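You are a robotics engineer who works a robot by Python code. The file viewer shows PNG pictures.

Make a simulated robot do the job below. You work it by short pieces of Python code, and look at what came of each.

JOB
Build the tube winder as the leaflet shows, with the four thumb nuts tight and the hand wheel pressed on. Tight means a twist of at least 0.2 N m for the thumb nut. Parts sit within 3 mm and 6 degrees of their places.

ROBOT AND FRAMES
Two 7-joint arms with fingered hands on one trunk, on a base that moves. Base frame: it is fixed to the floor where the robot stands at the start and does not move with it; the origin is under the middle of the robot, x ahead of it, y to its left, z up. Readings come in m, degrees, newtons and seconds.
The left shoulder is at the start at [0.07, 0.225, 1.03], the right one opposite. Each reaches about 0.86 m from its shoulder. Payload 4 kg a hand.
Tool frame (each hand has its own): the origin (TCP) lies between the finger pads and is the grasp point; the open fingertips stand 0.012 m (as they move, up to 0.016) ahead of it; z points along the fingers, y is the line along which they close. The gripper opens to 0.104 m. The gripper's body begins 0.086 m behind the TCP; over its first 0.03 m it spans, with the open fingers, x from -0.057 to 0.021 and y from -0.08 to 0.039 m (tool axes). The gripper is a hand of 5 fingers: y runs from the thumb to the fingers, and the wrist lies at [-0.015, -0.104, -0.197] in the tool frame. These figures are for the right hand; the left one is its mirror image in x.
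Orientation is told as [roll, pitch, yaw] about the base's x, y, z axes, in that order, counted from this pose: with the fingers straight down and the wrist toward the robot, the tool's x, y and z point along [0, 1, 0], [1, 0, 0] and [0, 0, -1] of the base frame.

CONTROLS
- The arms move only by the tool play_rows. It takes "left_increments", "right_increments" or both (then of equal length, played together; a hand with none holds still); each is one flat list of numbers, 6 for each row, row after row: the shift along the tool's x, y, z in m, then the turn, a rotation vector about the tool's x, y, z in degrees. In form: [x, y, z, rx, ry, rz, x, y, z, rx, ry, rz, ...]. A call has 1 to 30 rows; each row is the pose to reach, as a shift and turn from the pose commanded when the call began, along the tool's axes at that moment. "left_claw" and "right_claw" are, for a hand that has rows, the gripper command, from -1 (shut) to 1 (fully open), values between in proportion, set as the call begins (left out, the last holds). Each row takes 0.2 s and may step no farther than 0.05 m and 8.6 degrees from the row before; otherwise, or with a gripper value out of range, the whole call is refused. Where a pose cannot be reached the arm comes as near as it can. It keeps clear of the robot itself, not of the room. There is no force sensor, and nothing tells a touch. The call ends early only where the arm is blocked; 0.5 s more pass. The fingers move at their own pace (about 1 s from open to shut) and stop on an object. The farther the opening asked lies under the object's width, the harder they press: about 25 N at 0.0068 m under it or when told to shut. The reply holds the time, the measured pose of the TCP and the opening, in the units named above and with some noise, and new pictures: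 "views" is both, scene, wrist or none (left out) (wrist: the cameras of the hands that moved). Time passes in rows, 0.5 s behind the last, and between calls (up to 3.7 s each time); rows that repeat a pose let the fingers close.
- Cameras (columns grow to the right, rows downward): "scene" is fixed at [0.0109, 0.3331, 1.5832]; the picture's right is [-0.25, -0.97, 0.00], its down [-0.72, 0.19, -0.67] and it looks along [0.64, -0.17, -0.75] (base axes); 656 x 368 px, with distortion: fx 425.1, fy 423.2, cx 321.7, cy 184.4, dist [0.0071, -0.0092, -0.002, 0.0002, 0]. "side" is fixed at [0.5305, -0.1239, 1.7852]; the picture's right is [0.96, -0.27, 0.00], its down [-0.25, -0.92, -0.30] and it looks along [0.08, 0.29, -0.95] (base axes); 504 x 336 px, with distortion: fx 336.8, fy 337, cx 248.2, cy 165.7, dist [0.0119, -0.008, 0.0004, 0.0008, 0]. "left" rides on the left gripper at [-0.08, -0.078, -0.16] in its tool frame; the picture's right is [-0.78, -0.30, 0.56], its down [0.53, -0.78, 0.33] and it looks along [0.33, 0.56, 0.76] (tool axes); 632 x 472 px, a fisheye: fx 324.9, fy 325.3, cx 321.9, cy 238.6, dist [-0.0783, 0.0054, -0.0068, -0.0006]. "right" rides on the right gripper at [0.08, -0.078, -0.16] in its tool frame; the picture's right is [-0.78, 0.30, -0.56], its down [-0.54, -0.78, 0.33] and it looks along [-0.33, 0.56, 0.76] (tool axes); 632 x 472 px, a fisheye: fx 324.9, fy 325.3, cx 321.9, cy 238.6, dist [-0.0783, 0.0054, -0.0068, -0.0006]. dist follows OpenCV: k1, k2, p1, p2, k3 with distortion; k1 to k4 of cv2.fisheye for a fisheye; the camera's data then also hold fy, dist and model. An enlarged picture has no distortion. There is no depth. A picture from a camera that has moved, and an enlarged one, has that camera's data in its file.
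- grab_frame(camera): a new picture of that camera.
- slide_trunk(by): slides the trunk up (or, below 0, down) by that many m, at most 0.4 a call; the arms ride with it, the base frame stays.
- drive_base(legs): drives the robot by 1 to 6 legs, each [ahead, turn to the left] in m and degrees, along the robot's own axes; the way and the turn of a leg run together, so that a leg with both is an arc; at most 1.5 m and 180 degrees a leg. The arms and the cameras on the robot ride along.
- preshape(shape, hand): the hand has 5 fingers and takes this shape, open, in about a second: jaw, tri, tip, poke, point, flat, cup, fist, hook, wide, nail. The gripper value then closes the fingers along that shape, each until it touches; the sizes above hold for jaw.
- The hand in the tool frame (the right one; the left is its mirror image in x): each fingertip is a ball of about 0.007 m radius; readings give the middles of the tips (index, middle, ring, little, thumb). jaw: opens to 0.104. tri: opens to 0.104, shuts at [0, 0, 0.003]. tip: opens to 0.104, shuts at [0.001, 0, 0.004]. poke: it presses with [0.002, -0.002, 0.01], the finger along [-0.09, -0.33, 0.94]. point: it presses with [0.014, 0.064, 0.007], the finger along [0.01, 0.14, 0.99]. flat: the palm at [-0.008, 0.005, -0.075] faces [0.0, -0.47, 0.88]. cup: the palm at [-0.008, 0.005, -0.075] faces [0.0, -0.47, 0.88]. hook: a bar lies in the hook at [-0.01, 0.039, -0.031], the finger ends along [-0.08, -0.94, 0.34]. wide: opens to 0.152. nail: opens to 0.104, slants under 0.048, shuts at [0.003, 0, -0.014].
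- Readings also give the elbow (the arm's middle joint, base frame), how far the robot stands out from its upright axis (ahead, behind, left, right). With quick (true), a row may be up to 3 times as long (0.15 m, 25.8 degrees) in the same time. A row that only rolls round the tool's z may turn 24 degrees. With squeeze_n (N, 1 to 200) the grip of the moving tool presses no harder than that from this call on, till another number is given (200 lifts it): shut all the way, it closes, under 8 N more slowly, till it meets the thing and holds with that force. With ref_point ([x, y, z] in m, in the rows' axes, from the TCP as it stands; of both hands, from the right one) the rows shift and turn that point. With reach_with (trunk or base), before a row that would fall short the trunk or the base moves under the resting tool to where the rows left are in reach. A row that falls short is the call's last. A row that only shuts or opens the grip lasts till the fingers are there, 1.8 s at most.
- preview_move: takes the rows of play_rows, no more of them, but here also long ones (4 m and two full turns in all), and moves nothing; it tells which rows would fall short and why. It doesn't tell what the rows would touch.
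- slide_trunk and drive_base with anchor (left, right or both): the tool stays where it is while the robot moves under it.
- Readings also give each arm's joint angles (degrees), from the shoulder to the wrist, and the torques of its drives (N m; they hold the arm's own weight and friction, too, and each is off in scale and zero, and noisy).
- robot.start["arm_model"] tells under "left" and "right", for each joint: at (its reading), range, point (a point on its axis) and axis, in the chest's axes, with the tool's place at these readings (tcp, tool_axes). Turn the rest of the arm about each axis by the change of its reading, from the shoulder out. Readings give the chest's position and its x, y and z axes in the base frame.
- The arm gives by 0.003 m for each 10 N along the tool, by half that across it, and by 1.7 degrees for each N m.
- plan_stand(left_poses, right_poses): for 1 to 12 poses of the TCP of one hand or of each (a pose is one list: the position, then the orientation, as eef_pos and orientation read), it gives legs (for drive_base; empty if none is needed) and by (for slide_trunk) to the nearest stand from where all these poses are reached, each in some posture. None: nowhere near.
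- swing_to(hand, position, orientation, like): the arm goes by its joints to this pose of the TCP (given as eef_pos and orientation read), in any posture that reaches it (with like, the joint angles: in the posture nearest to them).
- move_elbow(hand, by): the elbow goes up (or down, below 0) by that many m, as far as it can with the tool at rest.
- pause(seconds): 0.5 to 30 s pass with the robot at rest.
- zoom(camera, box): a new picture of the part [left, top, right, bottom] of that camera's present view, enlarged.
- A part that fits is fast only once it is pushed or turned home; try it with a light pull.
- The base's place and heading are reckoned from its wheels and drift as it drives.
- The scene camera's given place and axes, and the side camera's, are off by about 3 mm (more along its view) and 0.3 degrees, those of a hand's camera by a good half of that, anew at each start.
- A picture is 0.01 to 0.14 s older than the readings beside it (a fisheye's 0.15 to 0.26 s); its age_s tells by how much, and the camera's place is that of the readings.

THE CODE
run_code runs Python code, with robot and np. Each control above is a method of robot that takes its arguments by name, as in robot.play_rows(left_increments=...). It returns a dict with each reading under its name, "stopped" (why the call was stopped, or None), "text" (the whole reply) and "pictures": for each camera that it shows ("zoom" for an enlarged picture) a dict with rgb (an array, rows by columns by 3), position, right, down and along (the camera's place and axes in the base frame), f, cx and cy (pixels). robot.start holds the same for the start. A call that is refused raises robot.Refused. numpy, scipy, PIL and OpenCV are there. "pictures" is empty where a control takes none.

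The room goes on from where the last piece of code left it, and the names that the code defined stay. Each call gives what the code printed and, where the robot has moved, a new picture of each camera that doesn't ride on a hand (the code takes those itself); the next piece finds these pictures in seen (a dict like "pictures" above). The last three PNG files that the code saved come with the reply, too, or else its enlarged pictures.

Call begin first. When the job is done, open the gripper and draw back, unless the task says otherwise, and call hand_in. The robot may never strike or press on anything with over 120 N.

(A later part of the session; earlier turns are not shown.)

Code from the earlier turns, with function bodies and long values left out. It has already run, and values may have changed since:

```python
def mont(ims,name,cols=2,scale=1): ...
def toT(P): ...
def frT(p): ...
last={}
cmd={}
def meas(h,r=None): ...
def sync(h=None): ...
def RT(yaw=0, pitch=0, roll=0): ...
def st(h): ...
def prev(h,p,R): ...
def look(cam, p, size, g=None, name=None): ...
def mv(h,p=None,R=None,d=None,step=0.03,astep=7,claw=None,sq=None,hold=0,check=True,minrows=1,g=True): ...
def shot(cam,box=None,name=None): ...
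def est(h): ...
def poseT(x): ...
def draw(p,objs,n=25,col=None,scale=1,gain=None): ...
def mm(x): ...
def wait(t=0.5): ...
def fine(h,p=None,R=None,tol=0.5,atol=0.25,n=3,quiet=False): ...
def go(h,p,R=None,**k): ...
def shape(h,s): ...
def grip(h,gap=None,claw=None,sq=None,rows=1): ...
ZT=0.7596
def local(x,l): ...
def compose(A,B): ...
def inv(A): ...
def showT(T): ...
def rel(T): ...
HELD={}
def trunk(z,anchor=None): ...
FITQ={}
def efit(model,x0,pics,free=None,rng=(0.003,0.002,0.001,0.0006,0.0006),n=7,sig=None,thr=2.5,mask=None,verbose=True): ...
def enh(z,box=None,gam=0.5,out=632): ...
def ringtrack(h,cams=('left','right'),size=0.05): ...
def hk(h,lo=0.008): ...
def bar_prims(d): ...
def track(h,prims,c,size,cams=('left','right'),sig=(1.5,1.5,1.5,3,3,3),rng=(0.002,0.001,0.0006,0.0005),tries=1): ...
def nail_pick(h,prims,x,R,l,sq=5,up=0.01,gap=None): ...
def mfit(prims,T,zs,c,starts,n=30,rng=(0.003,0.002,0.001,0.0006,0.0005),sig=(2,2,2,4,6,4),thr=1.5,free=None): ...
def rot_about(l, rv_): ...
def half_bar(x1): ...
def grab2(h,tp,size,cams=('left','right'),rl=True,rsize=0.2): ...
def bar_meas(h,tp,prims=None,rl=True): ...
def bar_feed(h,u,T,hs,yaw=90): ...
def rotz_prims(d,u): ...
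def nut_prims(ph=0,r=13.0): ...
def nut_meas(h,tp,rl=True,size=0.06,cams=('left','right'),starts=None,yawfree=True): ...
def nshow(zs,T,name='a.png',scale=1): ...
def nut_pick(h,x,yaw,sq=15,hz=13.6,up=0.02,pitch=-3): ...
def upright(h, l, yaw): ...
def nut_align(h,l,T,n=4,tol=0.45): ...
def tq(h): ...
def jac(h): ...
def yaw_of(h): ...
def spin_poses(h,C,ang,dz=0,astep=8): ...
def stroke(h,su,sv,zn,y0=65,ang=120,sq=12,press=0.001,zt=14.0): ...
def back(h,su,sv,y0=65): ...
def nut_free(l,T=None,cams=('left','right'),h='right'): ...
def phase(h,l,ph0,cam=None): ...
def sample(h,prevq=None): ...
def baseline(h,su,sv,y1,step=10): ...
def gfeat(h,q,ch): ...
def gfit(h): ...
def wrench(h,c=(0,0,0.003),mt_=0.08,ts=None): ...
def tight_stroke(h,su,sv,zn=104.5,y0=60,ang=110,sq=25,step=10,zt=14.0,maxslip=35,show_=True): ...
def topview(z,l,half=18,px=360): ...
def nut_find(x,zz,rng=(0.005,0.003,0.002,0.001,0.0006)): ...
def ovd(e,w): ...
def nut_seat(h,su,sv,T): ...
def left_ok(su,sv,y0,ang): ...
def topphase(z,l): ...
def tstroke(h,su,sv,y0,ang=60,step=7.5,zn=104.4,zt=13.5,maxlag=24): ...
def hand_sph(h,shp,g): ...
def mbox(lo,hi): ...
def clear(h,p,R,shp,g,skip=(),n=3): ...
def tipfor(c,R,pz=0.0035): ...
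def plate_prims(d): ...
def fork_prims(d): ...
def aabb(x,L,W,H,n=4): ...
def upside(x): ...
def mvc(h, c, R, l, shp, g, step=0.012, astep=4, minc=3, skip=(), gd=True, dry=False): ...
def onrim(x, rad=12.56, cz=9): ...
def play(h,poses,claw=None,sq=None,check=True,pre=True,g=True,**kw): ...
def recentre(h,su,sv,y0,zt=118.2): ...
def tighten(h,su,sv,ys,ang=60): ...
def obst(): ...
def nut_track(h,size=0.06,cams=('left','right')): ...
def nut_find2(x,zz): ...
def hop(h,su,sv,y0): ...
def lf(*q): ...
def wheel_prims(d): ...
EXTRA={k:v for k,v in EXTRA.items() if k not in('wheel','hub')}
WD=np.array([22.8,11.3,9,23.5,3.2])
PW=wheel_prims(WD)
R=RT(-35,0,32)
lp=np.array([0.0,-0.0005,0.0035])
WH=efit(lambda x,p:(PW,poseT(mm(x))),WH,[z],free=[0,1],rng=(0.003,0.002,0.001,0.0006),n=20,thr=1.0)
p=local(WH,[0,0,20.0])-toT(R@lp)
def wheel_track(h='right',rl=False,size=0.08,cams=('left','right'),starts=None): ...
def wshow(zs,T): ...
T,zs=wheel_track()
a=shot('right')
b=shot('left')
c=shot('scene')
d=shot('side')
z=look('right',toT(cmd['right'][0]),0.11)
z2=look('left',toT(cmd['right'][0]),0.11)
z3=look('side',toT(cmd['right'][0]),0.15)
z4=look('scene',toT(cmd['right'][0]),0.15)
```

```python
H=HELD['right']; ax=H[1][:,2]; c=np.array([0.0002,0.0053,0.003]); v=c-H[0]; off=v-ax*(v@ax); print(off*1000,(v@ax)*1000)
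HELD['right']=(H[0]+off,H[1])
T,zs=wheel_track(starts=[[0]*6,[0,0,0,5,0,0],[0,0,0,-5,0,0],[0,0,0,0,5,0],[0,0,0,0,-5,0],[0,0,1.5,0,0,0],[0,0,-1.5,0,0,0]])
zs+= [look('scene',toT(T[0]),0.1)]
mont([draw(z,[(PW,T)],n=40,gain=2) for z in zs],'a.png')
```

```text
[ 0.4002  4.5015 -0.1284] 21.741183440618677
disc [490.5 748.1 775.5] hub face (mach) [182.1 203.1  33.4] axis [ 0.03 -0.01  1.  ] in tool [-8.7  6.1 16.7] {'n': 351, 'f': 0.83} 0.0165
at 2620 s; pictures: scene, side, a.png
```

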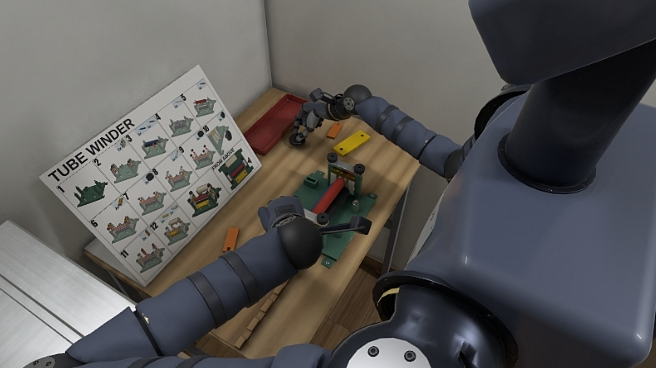

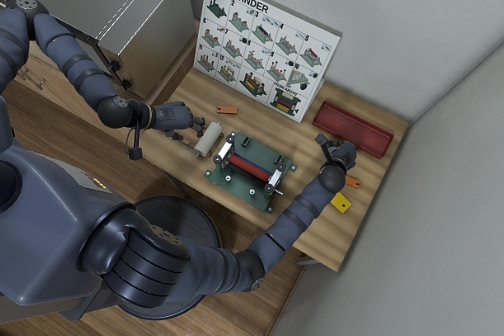

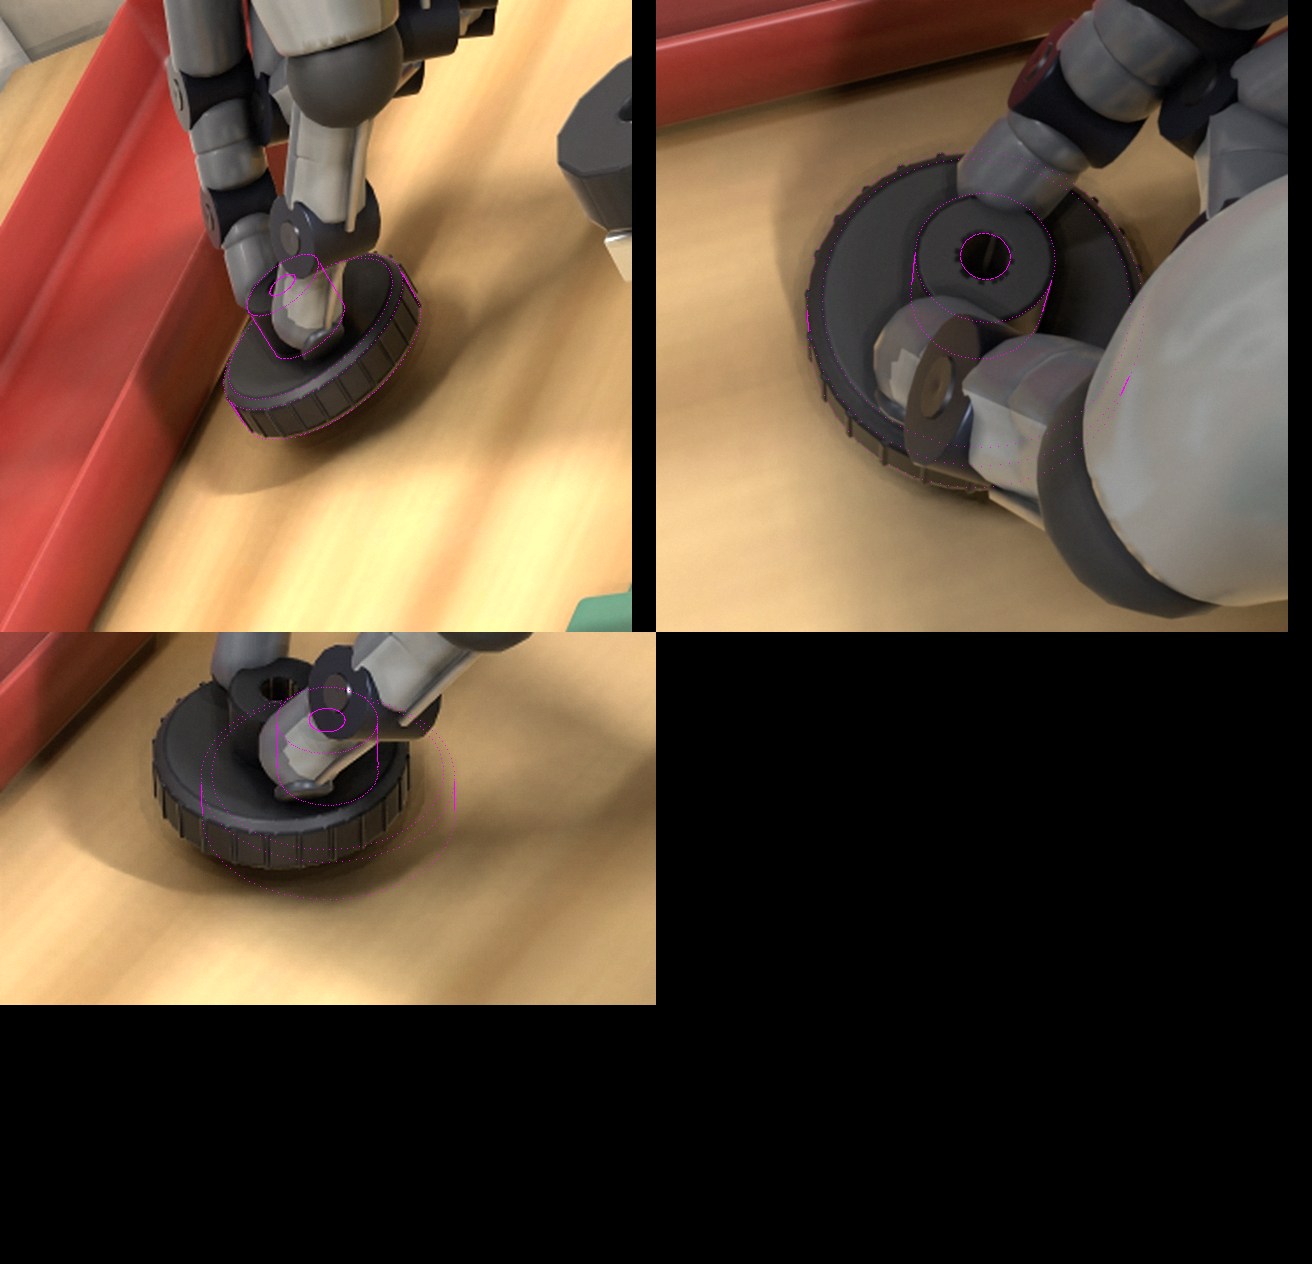

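```python
H=HELD['right']; ax=H[1][:,2]; print('pinch along axis',((np.array([0.0002,0.0053,0.003])-H[0])@ax)*1000, ax)
lw=H[0]+H[1]@[0,0,0.0056]
for yaw in (60,72,85):
  for LW in ([0.485,0.69],[0.47,0.70],[0.49,0.71]):
    R=RT(yaw,0,-58); c=np.array([LW[0],LW[1],ZT+0.0235]); p=c-toT(R@lw)
    print(yaw,LW,np.round(p,3),np.round(toT(R@ax),2),clear('right',p,R,'tip',17),prev('right',p,R)[:200].replace('\n',' '))
```

```text
pinch along axis 21.908432659790975 [ 0.5031  0.0082 -0.8642]
60 [0.485, 0.69] [0.481 0.671 0.785] [-0.51 -0.86  0.03] [(9, 'sideR', (4, 20, -92)), (16, 'plate0', (0, -21, -6)), (16, 'table', (80, -78, -160))] every row is in reach right fingertips at the last pose, as now bent (base frame): [[0.815, 0.142, 0.783], [0.773, 0.11, 0.824], [0.777, 0.108, 0.841], [0.779, 0.107, 0.854], [0.821, 0.114, 0.783]]
60 [0.47, 0.7] [0.466 0.681 0.785] [-0.51 -0.86  0.03] [(6, 'sideR', (4, -10, -105)), (15, 'nut84,36', (-18, -10, -105)), (16, 'mplate', (80, -78, -160))] every row is in reach right fingertips at the last pose, as now bent (base frame): [[0.811, 0.159, 0.783], [0.77, 0.127, 0.824], [0.774, 0.126, 0.841], [0.776, 0.124, 0.854], [0.818, 0.132, 0.783]]
60 [0.49, 0.71] [0.486 0.691 0.785] [-0.51 -0.86  0.03] [(16, 'table', (80, -78, -160)), (17, 'shaft', (80, -78, -160)), (20, 'plate0', (0, -27, -15))] every row is in reach right fingertips at the last pose, as now bent (base frame): [[0.832, 0.152, 0.783], [0.791, 0.12, 0.824], [0.795, 0.119, 0.841], [0.797, 0.117, 0.854], [0.839, 0.125, 0.782]]
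72 [0.485, 0.69] [0.485 0.67  0.785] [-0.32 -0.95  0.03] [(14, 'plate0', (0, -21, -6)), (16, 'table', (80, -78, -160)), (19, 'sideR', (4, 20, -92))] every row is in reach right fingertips at the last pose, as now bent (base frame): [[0.813, 0.137, 0.783], [0.78, 0.098, 0.824], [0.784, 0.097, 0.841], [0.786, 0.096, 0.854], [0.825, 0.112, 0.783]]
72 [0.47, 0.7] [0.47  0.68  0.785] [-0.32 -0.95  0.03] [(10, 'sideR', (4, 20, -92)), (16, 'table', (80, -78, -160)), (22, 'nut84,36', (-18, 20, -92))] every row is in reach right fingertips at the last pose, as now bent (base frame): [[0.81, 0.155, 0.783], [0.776, 0.115, 0.824], [0.78, 0.115, 0.841], [0.782, 0.114, 0.854], [0.822, 0.13, 0.783]]
72 [0.49, 0.71] [0.49  0.69  0.785] [-0.32 -0.95  0.03] [(16, 'table', (80, -78, -160)), (22, 'plate0', (0, -27, -15)), (32, 'sideR', (4, 20, -92))] every row is in reach right fingertips at the last pose, as now bent (base frame): [[0.831, 0.148, 0.783], [0.797, 0.108, 0.824], [0.801, 0.108, 0.841], [0.803, 0.106, 0.854], [0.843, 0.122, 0.783]]
85 [0.485, 0.69] [0.489 0.671 0.785] [-0.1  -0.99  0.03] [(15, 'plate0', (0, -21, -6)), (16, 'table', (80, -78, -160)), (25, 'plate1', (0, -27, -15))] every row is in reach right fingertips at the last pose, as now bent (base frame): [[0.813, 0.133, 0.783], [0.789, 0.086, 0.824], [0.793, 0.087, 0.841], [0.795, 0.086, 0.854], [0.83, 0.111, 0.782]]
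85 [0.47, 0.7] [0.474 0.681 0.785] [-0.1  -0.99  0.03] [(16, 'table', (80, -78, -160)), (21, 'plate0', (0, -27, -15)), (24, 'mplate', (2, 39, -36))] every row is in reach right fingertips at the last pose, as now bent (base frame): [[0.81, 0.151, 0.783], [0.786, 0.104, 0.824], [0.79, 0.105, 0.841], [0.792, 0.104, 0.854], [0.827, 0.129, 0.783]]
85 [0.49, 0.71] [0.494 0.691 0.785] [-0.1  -0.99  0.03] [(16, 'table', (80, -78, -160)), (24, 'plate0', (0, -31, -31)), (29, 'plate1', (0, -31, -31))] every row is in reach right fingertips at the last pose, as now bent (base frame): [[0.831, 0.143, 0.783], [0.807, 0.097, 0.824], [0.811, 0.097, 0.841], [0.813, 0.096, 0.854], [0.848, 0.121, 0.782]]
at 2620 s; pictures: scene, side
```

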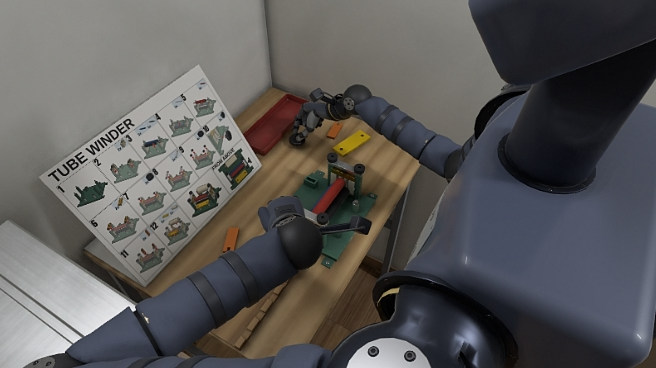

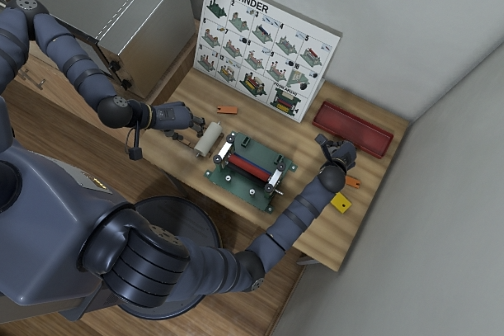

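```python
R=cmd['right'][1]
mvc('right',[0.485,0.712,0.7756],R,lw,'tip',17,step=0.008); wait()
print(last['right_finger_gap'])
T,zs=wheel_track(starts=[[0]*6])
dz=toT(T[0])[2]-ZT; print(dz)
mv('right',d=[0,0,-dz-0.0003],step=0.004); wait()
T,zs=wheel_track(starts=[[0]*6]); wshow(zs,T)
print(st('right'))
```

```text
0.0165
disc [484.2 712.3 776.9] hub face (mach) [175.7 167.4  34.7] axis [ 0.026 -0.01   1.   ] in tool [-8.3  5.6 15.7] {'n': 323, 'f': 0.77} 0.0165
0.0116523389155756
disc [484.  712.4 764.8] hub face (mach) [175.4 167.3  22.7] axis [ 0.019 -0.017  1.   ] in tool [-7.9  5.8 16.3] {'n': 337, 'f': 0.8} 0.0163
r T=[0.4818 0.7062 0.7828] o=[ 32.    0.  -35.2] dev=[-0.9  0.   0.4] [ 0.   0.  -0.2] gap=0.0163 q=[2.9, 23.0, 10.8, 88.7, 33.5, -49.6, 30.5] elb=[0.44 0.25 0.93]
at 2625 s; pictures: scene, side, a.png
```

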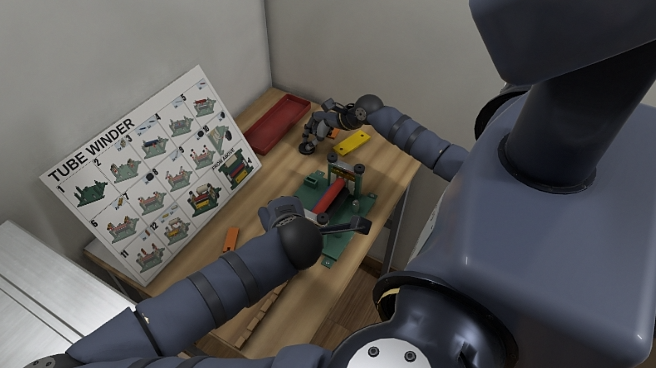

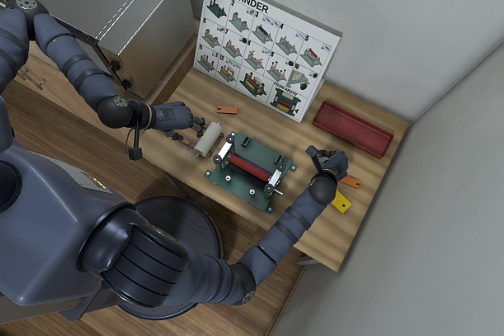

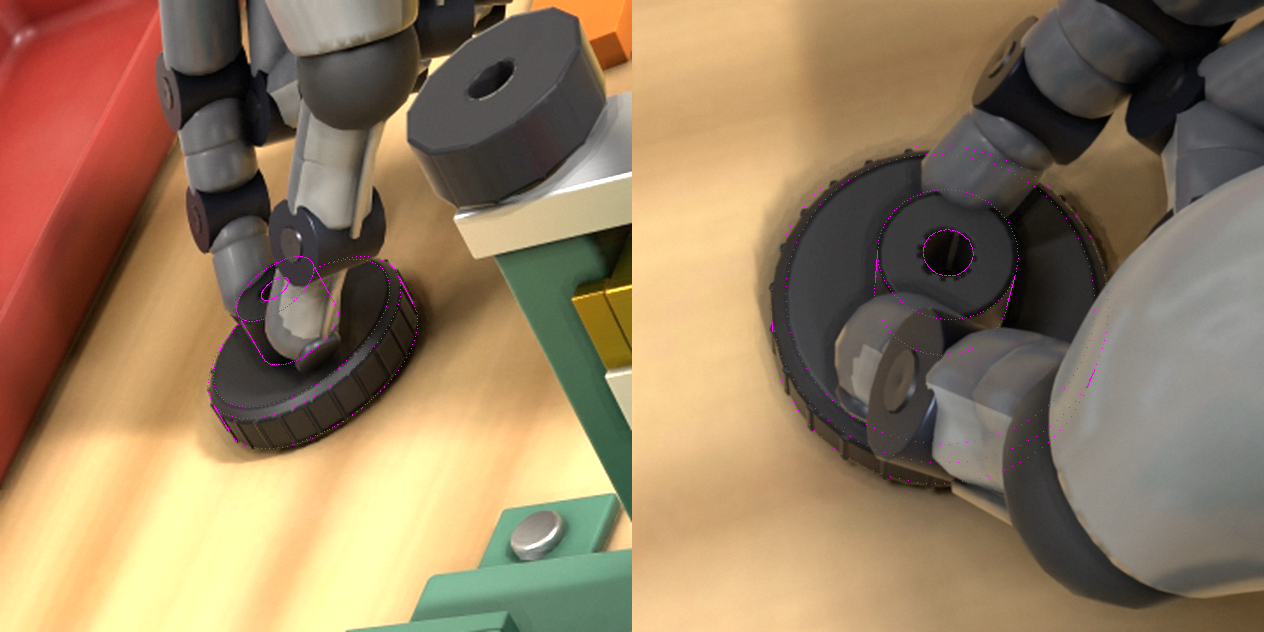

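```python
grip('right',gap=0.028,rows=3); wait()
T,zs=wheel_track(starts=[[0]*6]); TW=T
R=RT(-35,0,32); hub=toT(T[0]+T[1]@[0,0,0.018]); hub[2]=ZT+0.0188
p=hub-toT(R@np.array([0.0003,0.0003,0.003])); print(p,toT(cmd['right'][0]))
go('right',p,R,step=0.003)
P,Rr=est('right'); print([np.round(toT(P+Rr@np.array(t))*1000,1) for t in np.array(last['right_fingertips'])[[0,4]]])
HELD['right']=compose(inv(est('right')),TW)
T,zs=wheel_track(starts=[[0]*6]); wshow(zs,T)
```

```text
gap 0.0315 [[0.0007, 0.021, 0.003], [-0.0086, -0.0034, -0.048], [-0.0259, -0.0073, -0.0553], [-0.0357, -0.0075, -0.0626], [0.0009, -0.0187, 0.0019]]
disc [484.6 713.  764.7] hub face (mach) [176.  166.9  22.6] axis [ 0.02  -0.072  0.997] in tool [-7.7  7.2 16.5] {'n': 294, 'f': 0.77} 0.023
[0.4862 0.7108 0.7808] [0.4828 0.7062 0.7824]
fine r [0.4862 0.7108 0.7808] [-0.4  0.7  3.1] [0.09 0.09 0.03]
[array([496.2, 729.8, 781.1]), array([471.9, 694.8, 782.2])]
disc [485.3 714.2 763.1] hub face (mach) [177.  168.2  20.9] axis [ 0.036 -0.064  0.997] in tool [-9.4  2.  18.4] {'n': 181, 'f': 0.72} 0.0282
at 2633 s; pictures: scene, side, a.png
```

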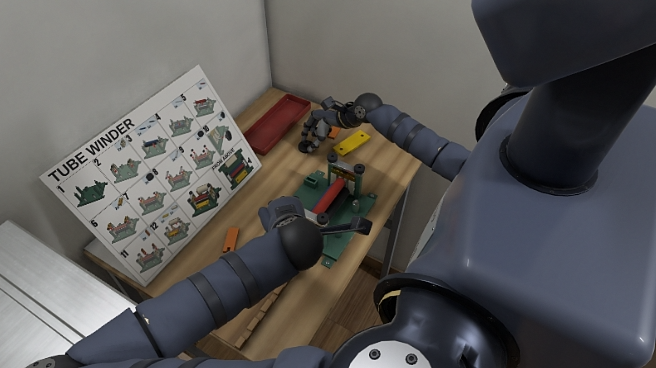

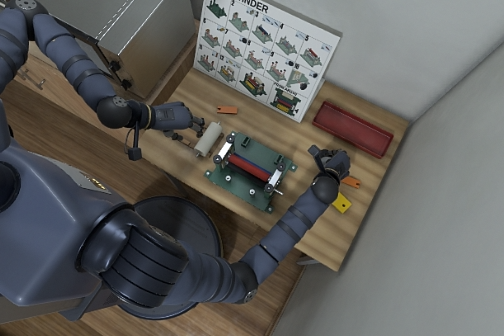

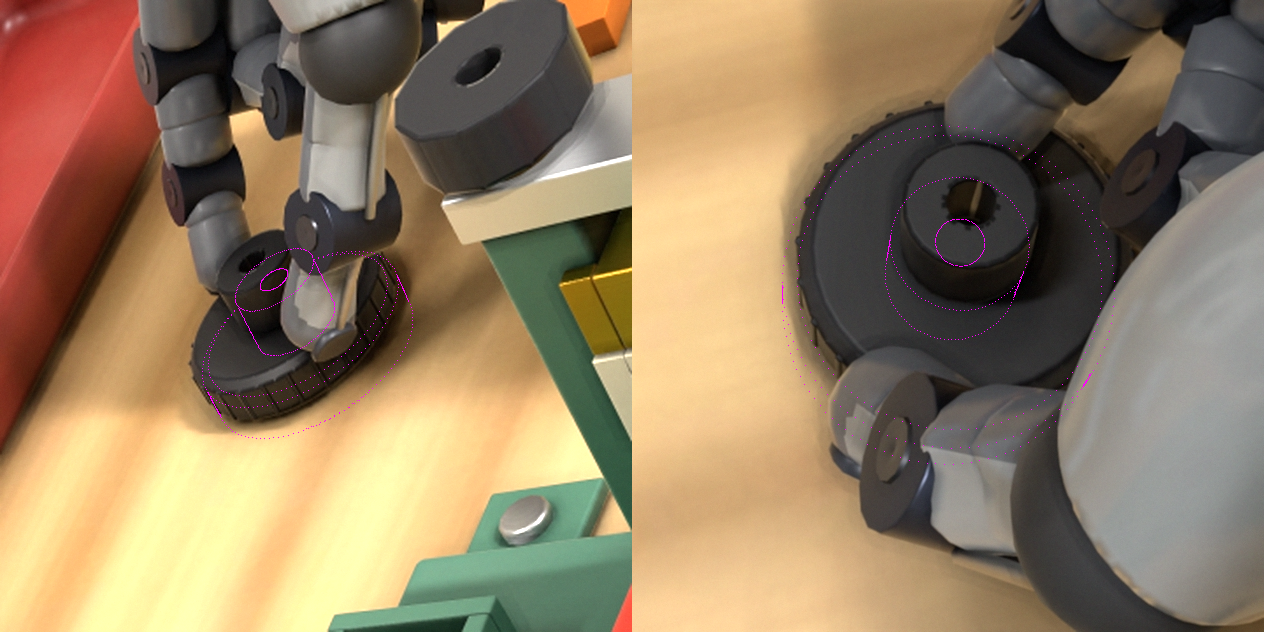

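```python
mv('right',p=toT(meas('right')[0])+[0,0,0.003],step=0.004); wait(); print(st('right'),last['right_fingertips'])
T0=(TW[0]+frT([0.003,0.005,0]),TW[1]); T0=poseT(np.r_[toT(T0[0])[:2],ZT,0])
zs,tool=grab2('right',toT(T0[0])+[0,0,0.011],0.08,rl=False)
res=mfit(PW,T0,zs,(0,0,0),[[a,b,0,0,0,0] for a in(-2,0,2) for b in(-2,0,2)],n=16,sig=(2,2,1,2,2,.01),thr=1.0)
TW=res[0][2]; print([r[0] for r in res],showT(TW)); wshow(zs,TW)
```

```text
r T=[0.486  0.7101 0.7835] o=[ 31.9   0.3 -35. ] dev=[ 0.5 -0.6 -3.3] [-0.3  0.1  0. ] gap=0.0272 q=[4.2, 23.5, 10.4, 87.3, 34.0, -50.1, 30.1] elb=[0.45 0.26 0.93] [[0.0002, 0.0221, 0.0043], [-0.008, -0.0031, -0.0476], [-0.0247, -0.0075, -0.0546], [-0.0367, -0.0079, -0.0625], [0.0007, -0.0216, 0.0023]]
[318, 311, 307, 298, 297, 245, 234, 213, 159] (array([488.9, 718.2, 759.2]), array([3.39, 1.56, 0.05]))
at 2635 s; pictures: scene, side, a.png
```

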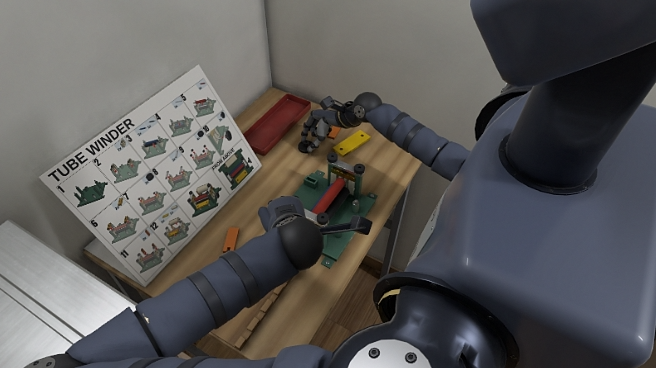

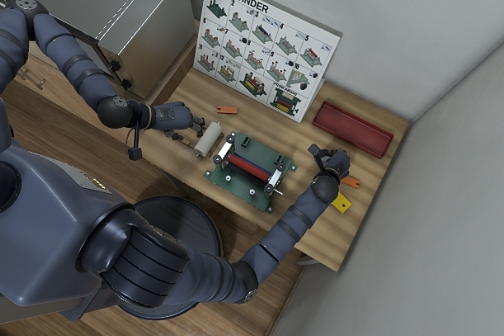

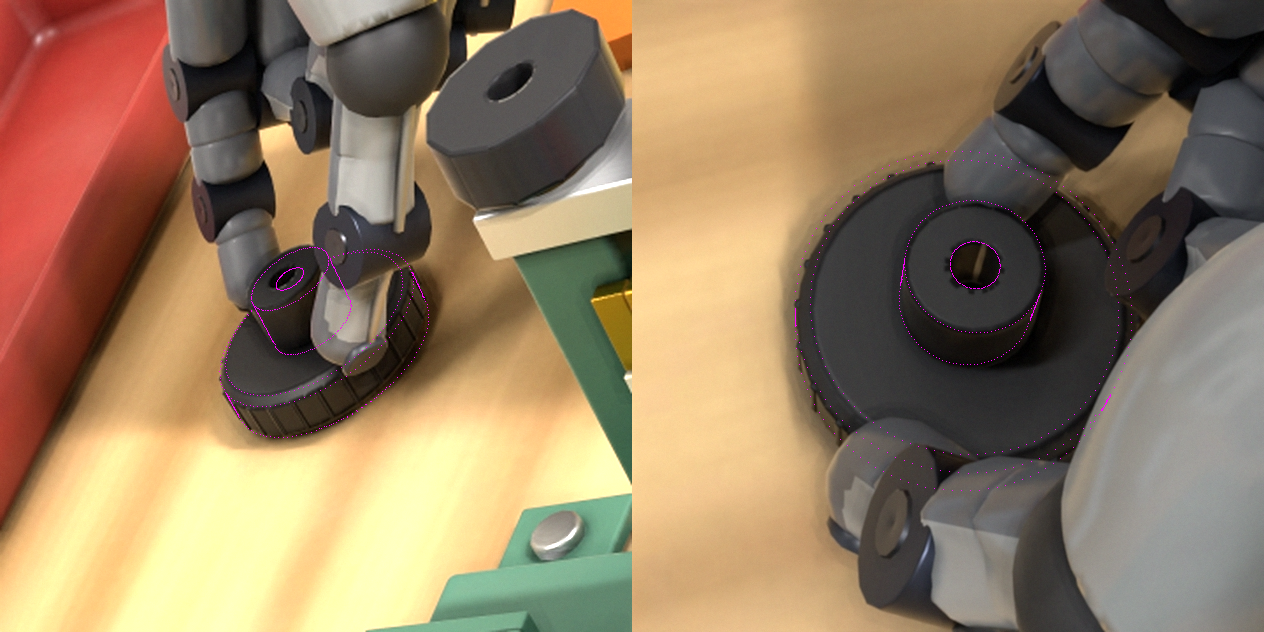

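```python
sync('right'); mv('right',d=[0,0,0.008],step=0.004); wait(); print(st('right'),last['right_fingertips'])
zs,tool=grab2('right',toT(TW[0])+[0,0,0.011],0.09,rl=False)
T0=poseT(np.r_[toT(TW[0])[:2],ZT,0])
res=mfit(PW,T0,zs,(0,0,0),[[a,b,0,0,0,0] for a in(-2,0,2) for b in(-2,0,2)],n=16,sig=(2,2,1,2,2,.01),thr=1.0)
TW=res[0][2]; print([r[0] for r in res],showT(TW)); zs.append(look('scene',toT(TW[0])+[0,0,0.02],0.15)); mont([draw(z,[(PW,TW)],n=40,gain=2) for z in zs],'a.png')
```

```text
r T=[0.4846 0.7103 0.788 ] o=[ 31.7   1.  -35. ] dev=[-1.3 -0.1 -3.4] [-0.7  0.2  0. ] gap=0.0278 q=[4.3, 23.7, 10.5, 88.1, 33.9, -51.5, 30.8] elb=[0.45 0.26 0.93] [[0.0005, 0.0205, 0.0039], [-0.008, -0.0031, -0.0476], [-0.0247, -0.0075, -0.0546], [-0.0367, -0.0079, -0.0625], [0.0007, -0.0216, 0.0023]]
[341, 339, 338, 338, 331, 318, 220, 219, 191] (array([488.2, 716. , 760.1]), array([0.88, 0.96, 0.01]))
at 2637 s; pictures: scene, side, a.png
```

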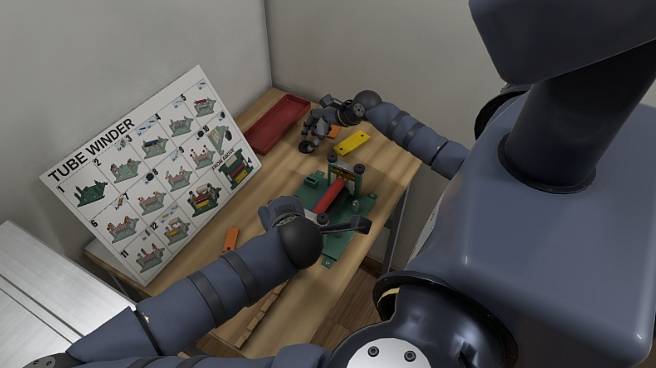

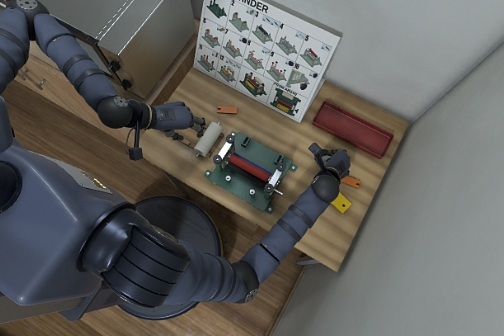

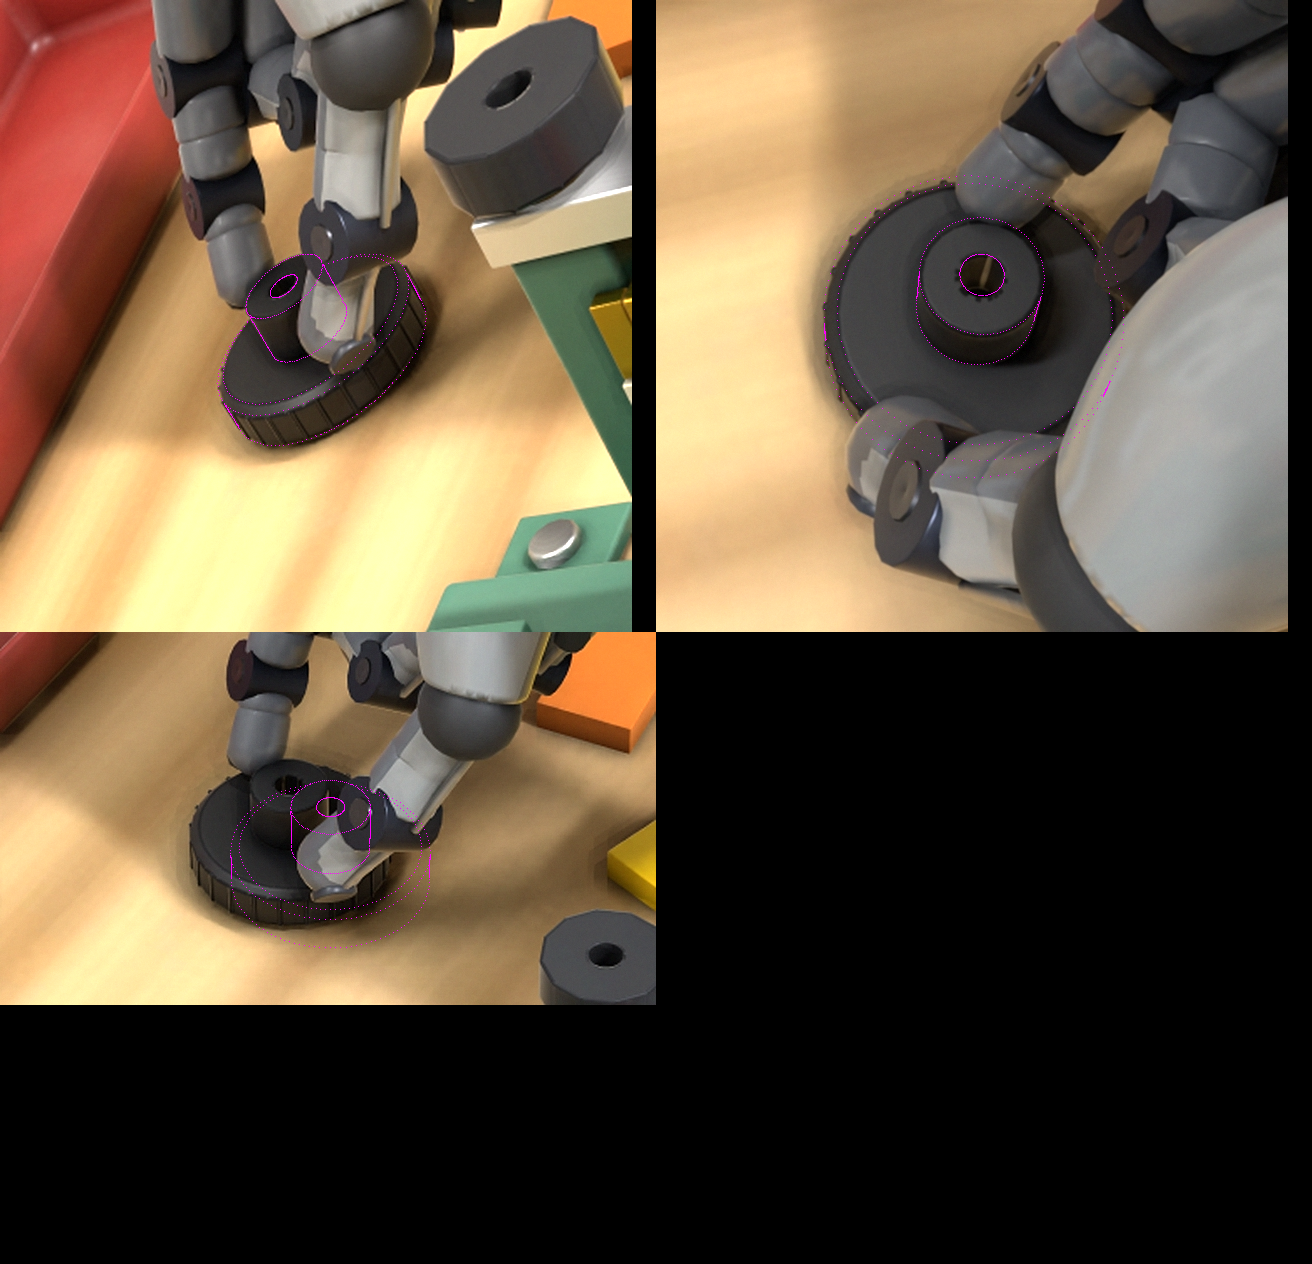

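```python
R=RT(-35,0,32); hub=np.array([0.4882,0.7160,ZT+0.0218]); p=hub-toT(R@np.array([0.0003,0.0,0.003]))
mv('right',p=p+[0,0,0.004],R=R,step=0.004); fine('right',p+[0,0,0.004],R)
mv('right',d=[0,0,-0.004],step=0.002); wait(); print(st('right'))
tool=est('right'); grip('right',claw=-1,sq=16,rows=4); wait(); print(last['right_fingertips'])
HELD['right']=compose(inv(tool),poseT(np.r_[hub[:2],ZT,0]))
mv('right',d=[0,0,0.012],step=0.004)
T,zs=wheel_track(starts=[[0]*6,[1,1,0,0,0,0],[-1,-1,0,0,0,0]]); wshow(zs,T)
H=HELD['right']; ax=H[1][:,2]; print('pinch along axis',((np.array([0.0002,0.0,0.003])-H[0])@ax)*1000, ax)
```

```text
fine r [0.4897 0.7149 0.7878] [ 0.4 -0.7 -0.7] [-0.18 -0.04 -0.26]
r T=[0.4905 0.7138 0.783 ] o=[ 31.8   0.2 -35.3] dev=[ 0.8 -1.1 -0.8] [-0.3 -0.  -0.3] gap=0.0283 q=[4.5, 23.7, 10.6, 86.5, 34.4, -49.5, 29.7] elb=[0.45 0.26 0.93]
gap 0.0172 [[0.0003, 0.0127, 0.0029], [-0.0083, -0.0034, -0.0547], [-0.0246, -0.0074, -0.0616], [-0.0363, -0.0071, -0.068], [-0.0001, -0.0151, 0.0023]]
[[0.0004, 0.0122, 0.0024], [-0.0076, -0.0037, -0.0577], [-0.0257, -0.0054, -0.0649], [-0.0358, -0.0061, -0.0709], [-0.0001, -0.0151, 0.0023]]
disc [485.8 715.1 776.5] hub face (mach) [177.3 170.3  34.4] axis [0.026 0.002 1.   ] in tool [-7.5 -1.2 16.9] {'n': 352, 'f': 0.85} 0.0156
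pinch along axis 21.45664216512578 [ 0.5107  0.014  -0.8597]
at 2646 s; pictures: scene, side, a.png
```

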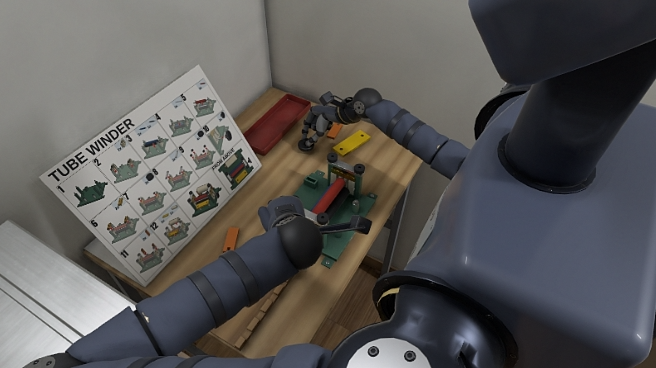

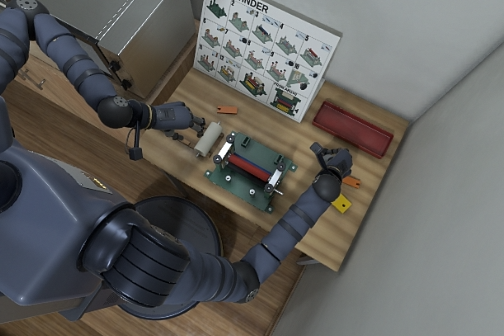

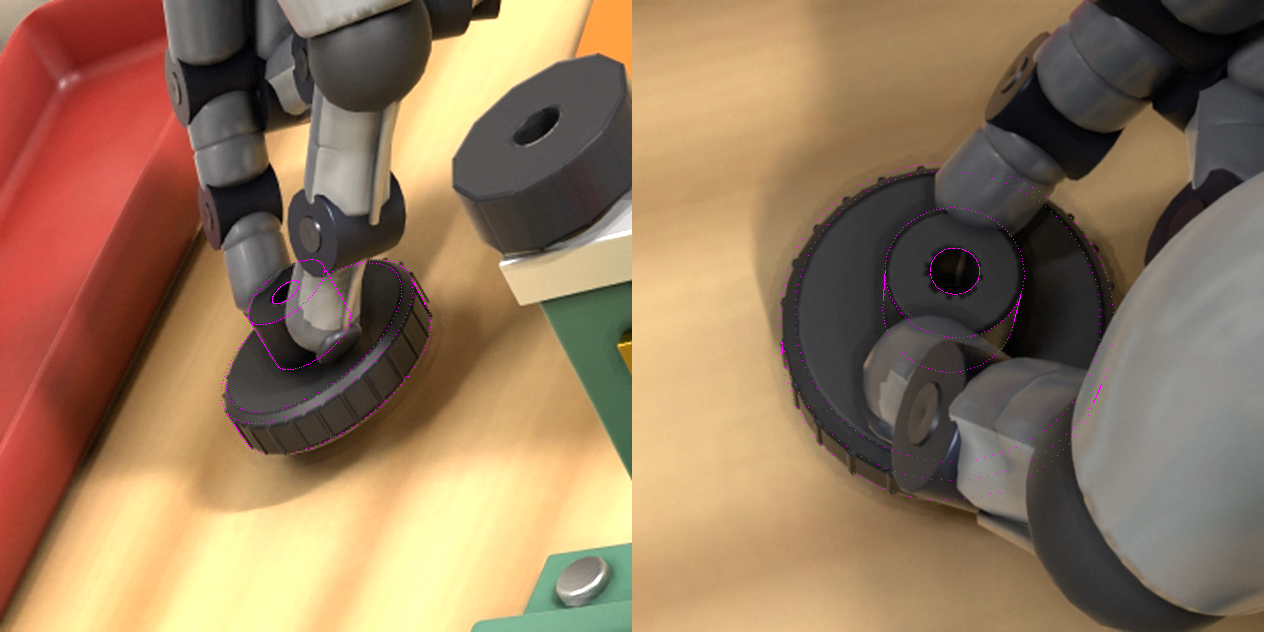

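```python
lw=H[0]+H[1]@[0,0,0.0056]; LW=np.array([0.482,0.705])
for yaw,roll,z in [(-5,15,0.026),(30,-8,0.030),(60,-32,0.032),(75,-50,0.032),(75,-59,0.031)]:
    mvc('right',np.r_[LW,ZT+z],RT(yaw,0,roll),lw,'tip',17,step=0.008,astep=5)
    print(yaw,roll,last['right_finger_gap'],last['right_joint angles'],np.round(toT(last['right_elbow']),2))
    if last['right_finger_gap']<0.011: break
T,zs=wheel_track(starts=[[0]*6,[0,0,0,5,0,0],[0,0,0,-5,0,0],[0,0,0,0,5,0],[0,0,0,0,-5,0]]); wshow(zs,T)
```

```text
-5 15 0.0156 [11.3, 36.1, -1.9, 85.2, 48.3, -58.7, 4.3] [0.51 0.29 0.97]
30 -8 0.0148 [14.3, 42.8, -13.4, 87.7, 53.8, -56.8, -28.5] [0.54 0.29 1.  ]
60 -32 0.0154 [5.6, 49.9, -16.1, 93.2, 65.2, -39.8, -67.5] [0.56 0.25 1.02]
75 -50 0.0154 [-2.7, 49.7, -12.5, 90.5, 92.8, -28.2, -115.9] [0.56 0.22 1.01]
75 -59 0.0148 [-7.6, 42.9, -6.1, 89.8, 99.3, -25.1, -134.7] [0.54 0.2  0.99]
disc [481.6 703.8 787.5] hub face (mach) [167.1 142.1  28.6] axis [-0.308 -0.949  0.065] in tool [-5.8 -1.8 18.2] {'n': 305, 'f': 0.8} 0.0148
at 2657 s; pictures: scene, side, a.png
```

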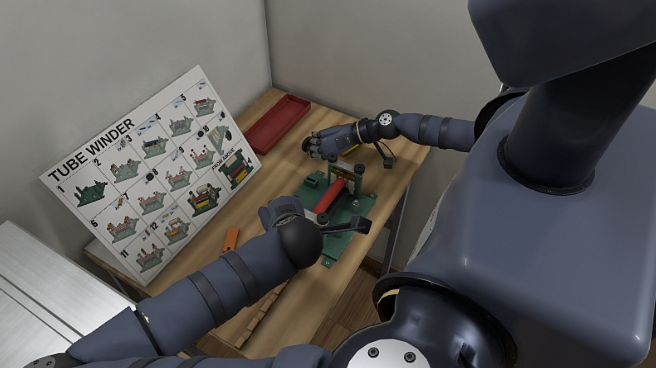

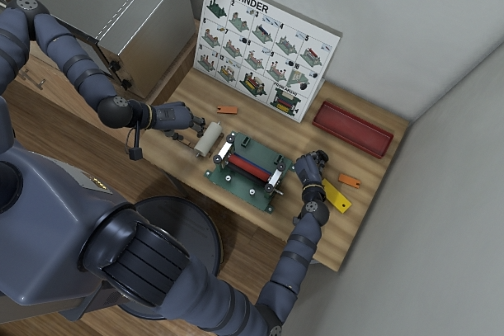

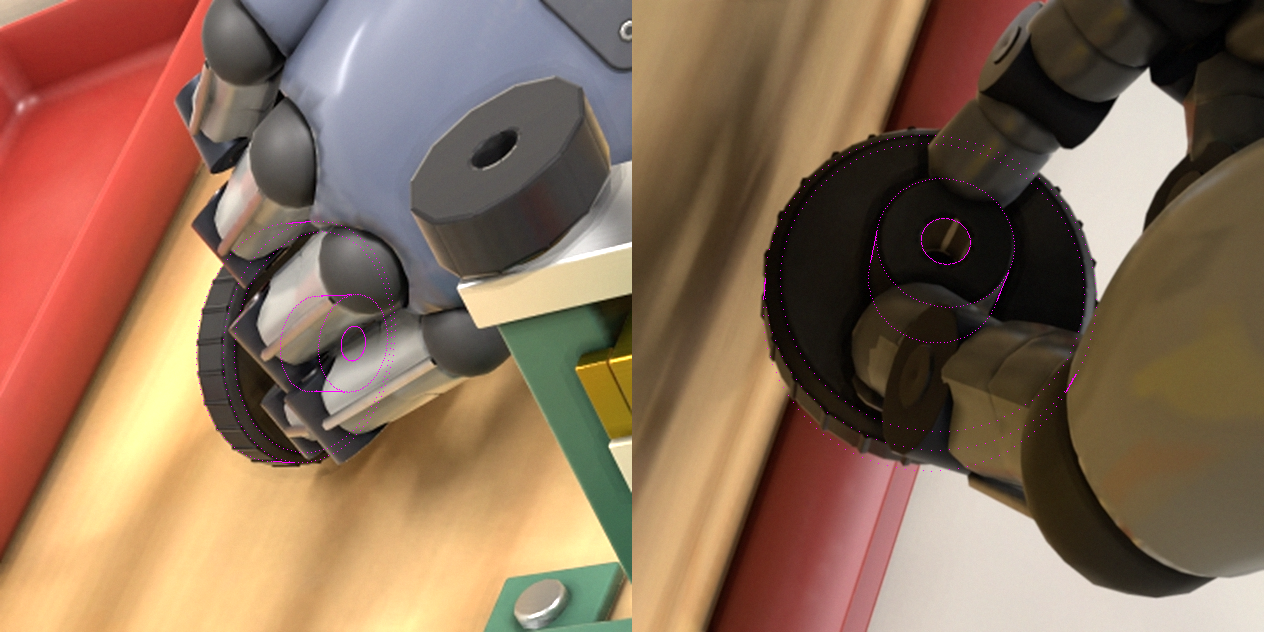

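```python
mv('right',d=[0,0,-0.0052],step=0.003)
T,zs=wheel_track(starts=[[0]*6]); print(st('right'))
dz=toT(T[0]+T[1]@[0,0,0.0056])[2]-ZT-0.0228; print(dz)
if dz>0.0002: mv('right',d=[0,0,-dz-0.0003],step=0.003)
grip('right',gap=0.022,sq=4,rows=3); wait()
z=look('right',toT(T[0]),0.09); z2=look('left',toT(T[0]),0.09); z3=look('scene',toT(T[0]),0.12); z4=look('side',toT(T[0]),0.12)
mont([enh(x) for x in (z,z2,z3,z4)],'a.png'); print(last['right_fingertips'])
```

```text
GUARD ('cam', 'table', array([0.505, 0.495, 0.804])) ('cam', 'table', array([0.505, 0.495, 0.802]))
Traceback (most recent call last):
  File "code251", line 1, in <module>
    mv('right',d=[0,0,-0.0052],step=0.003)
    ~~^^^^^^^^^^^^^^^^^^^^^^^^^^^^^^^^^^^^
  File "code17", line 32, in mv
    return play(h,ps,claw,sq,check,g=g)
  File "code217", line 8, in play
    return _play_g(h,poses,claw,sq,check,pre,g,**kw)
  File "code24", line 8, in play
    if m: print('GUARD',m[0],m[-1]); raise Stop('guard')
                                     ^^^^^^^^^^^^^^^^^^^
Stop: guard
at 2657 s; pictures: none, as the robot has not moved
```

```python
print(clear('right',toT(cmd['right'][0])+[0,0,-0.0055],cmd['right'][1],'tip',17))
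mv('right',d=[0,0,-0.0052],step=0.003,g=False)
T,zs=wheel_track(starts=[[0]*6]); print(st('right'))
dz=toT(T[0]+T[1]@[0,0,0.0056])[2]-ZT-0.0228; print(dz)
if 0.0002<dz<0.003: mv('right',d=[0,0,-dz-0.0003],step=0.003,g=False)
grip('right',gap=0.022,sq=4,rows=3); wait()
z=look('right',toT(T[0]),0.09); z2=look('left',toT(T[0]),0.09); z3=look('scene',toT(T[0]),0.12); z4=look('side',toT(T[0]),0.12)
mont([enh(x) for x in (z,z2,z3,z4)],'a.png'); print(last['right_fingertips'])
```

```text
[(16, 'table', (80, -78, -160)), (21, 'sideR', (4, 20, -92)), (24, 'plate0', (0, -27, -15))]
disc [481.5 704.3 782.3] hub face (mach) [167.9 142.2  23. ] axis [-0.26  -0.965  0.042] in tool [-6.2 -0.6 18.4] {'n': 319, 'f': 0.88} 0.0148
r T=[0.4765 0.6864 0.7867] o=[-59.    0.1  74.8] dev=[ 0.4 -1.2 -1. ] [-0.  -0.1 -0.2] gap=0.0148 q=[-7.5, 41.9, -5.8, 88.8, 99.9, -25.7, -136.4] elb=[0.53 0.2  0.98]
-0.0001322225956563311
gap 0.0218 [[-0.0006, 0.0176, 0.004], [-0.0089, -0.003, -0.0485], [-0.0244, -0.0062, -0.0564], [-0.0364, -0.0078, -0.0628], [0.0, -0.0186, 0.0026]]
[[-0.0006, 0.0176, 0.004], [-0.0085, -0.0034, -0.047], [-0.0253, -0.0067, -0.0556], [-0.0369, -0.0077, -0.0614], [0.0, -0.0186, 0.0026]]
at 2660 s; pictures: scene, side, a.png
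```

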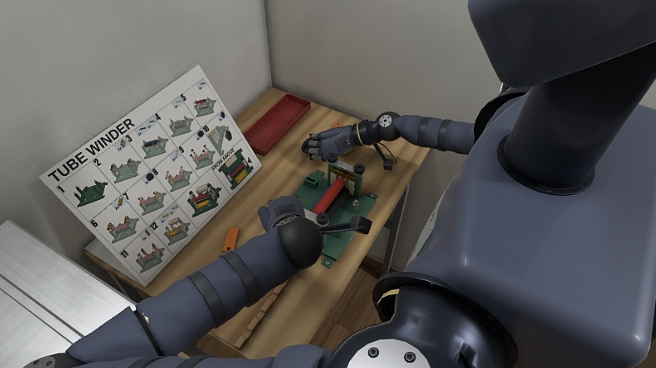

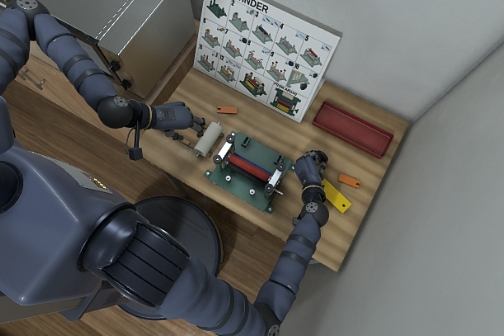

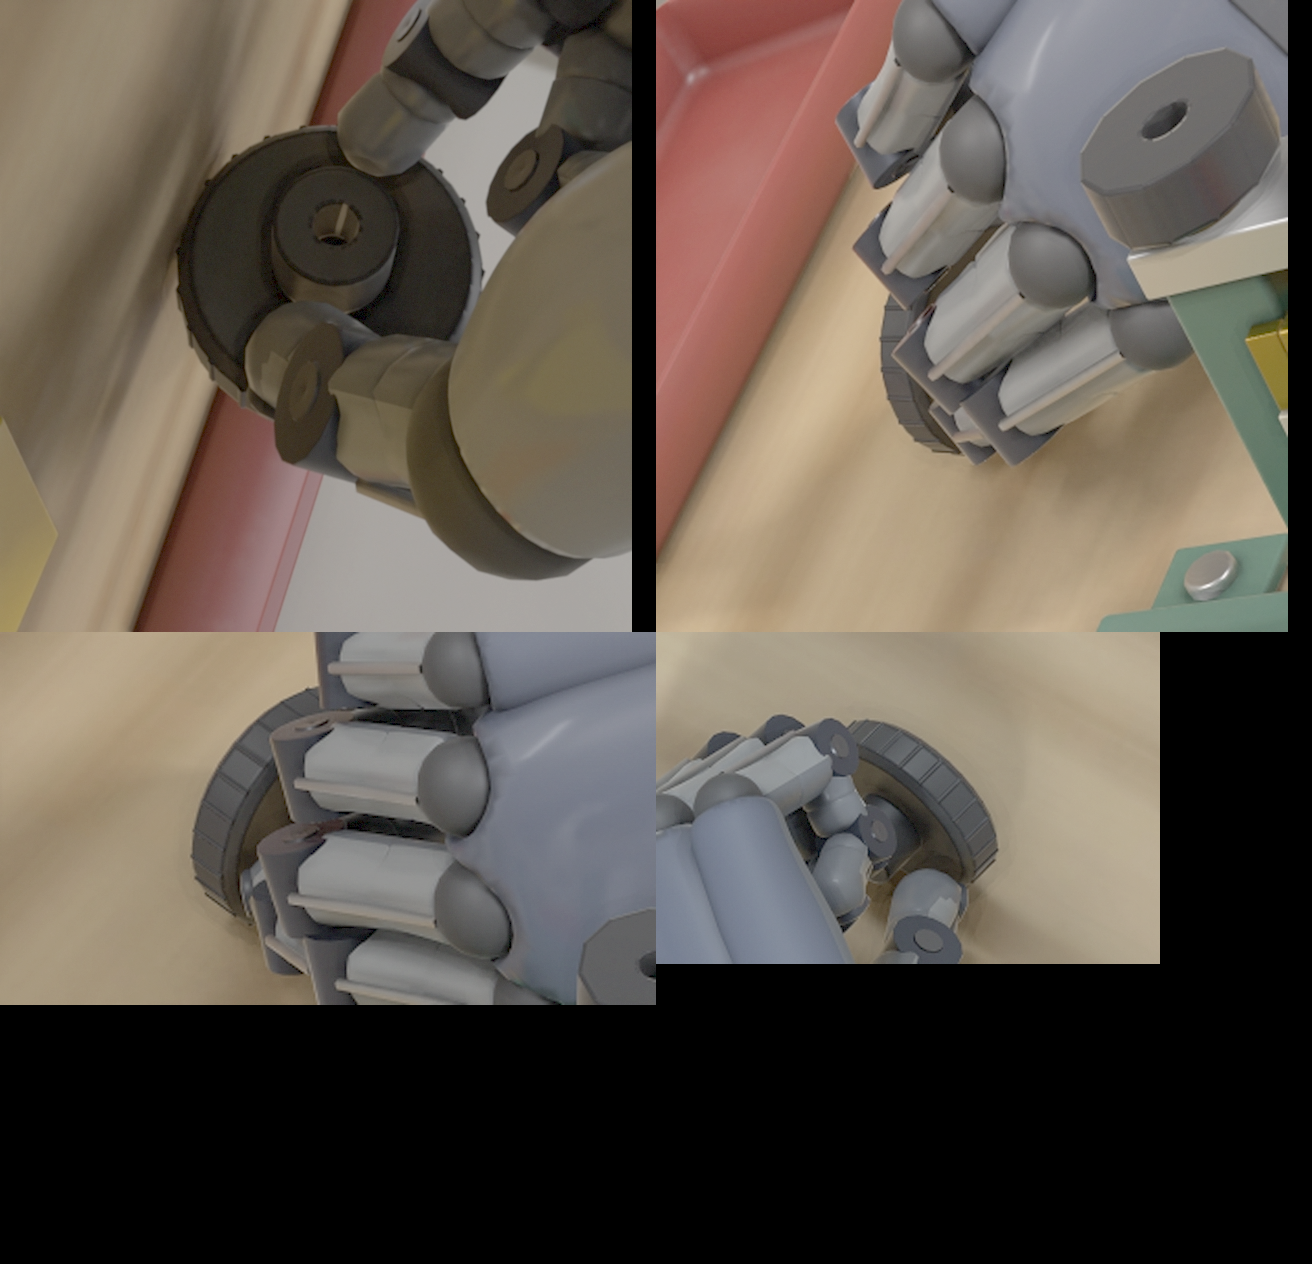

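```python
TW=T; R=cmd['right'][1]; p=toT(cmd['right'][0]); a=toT(T[1][:,2])*[1,1,0]
mvc('right',p+a*0.007+[0,0,0.004],R,[0,0,0],'tip',22,step=0.004,gd=False)
mvc('right',p+a*0.012+[0,0,0.045],R,[0,0,0],'tip',22,step=0.008,gd=False)
z3=look('scene',toT(T[0]),0.12); z=look('right',toT(T[0]),0.09)
for roll in (-30,0,5):
    R=RT(75,0,roll); pp=np.array([0.482,0.704,ZT+0.0228]); print(roll,clear('right',pp,R,'tip',56),prev('right',pp,R)[:150])
mont([enh(z),enh(z3)],'a.png')
```

```text
-30 [(23, 'table', (0, 47, -11)), (33, 'fork10', (0, -47, -15)), (34, 'plate0', (0, -47, -15))] every row is in reach
right fingertips at the last pose, as now bent (base frame): [[0.833, 0.161, 0.779], [0.828, 0.133, 0.828], [0.838, 0.135, 0.843
0 [(24, 'table', (0, 47, -11)), (33, 'fork10', (0, -47, -15)), (34, 'tray', (-43, 35, -38))] every row is in reach
right fingertips at the last pose, as now bent (base frame): [[0.831, 0.16, 0.778], [0.85, 0.145, 0.829], [0.865, 0.15, 0.837], 
5 [(24, 'table', (0, 47, -11)), (30, 'tray', (-43, 35, -38)), (33, 'fork10', (0, -47, -15))] every row is in reach
right fingertips at the last pose, as now bent (base frame): [[0.831, 0.16, 0.778], [0.853, 0.147, 0.828], [0.869, 0.153, 0.835]
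at 2663 s; pictures: scene, side, a.png
```

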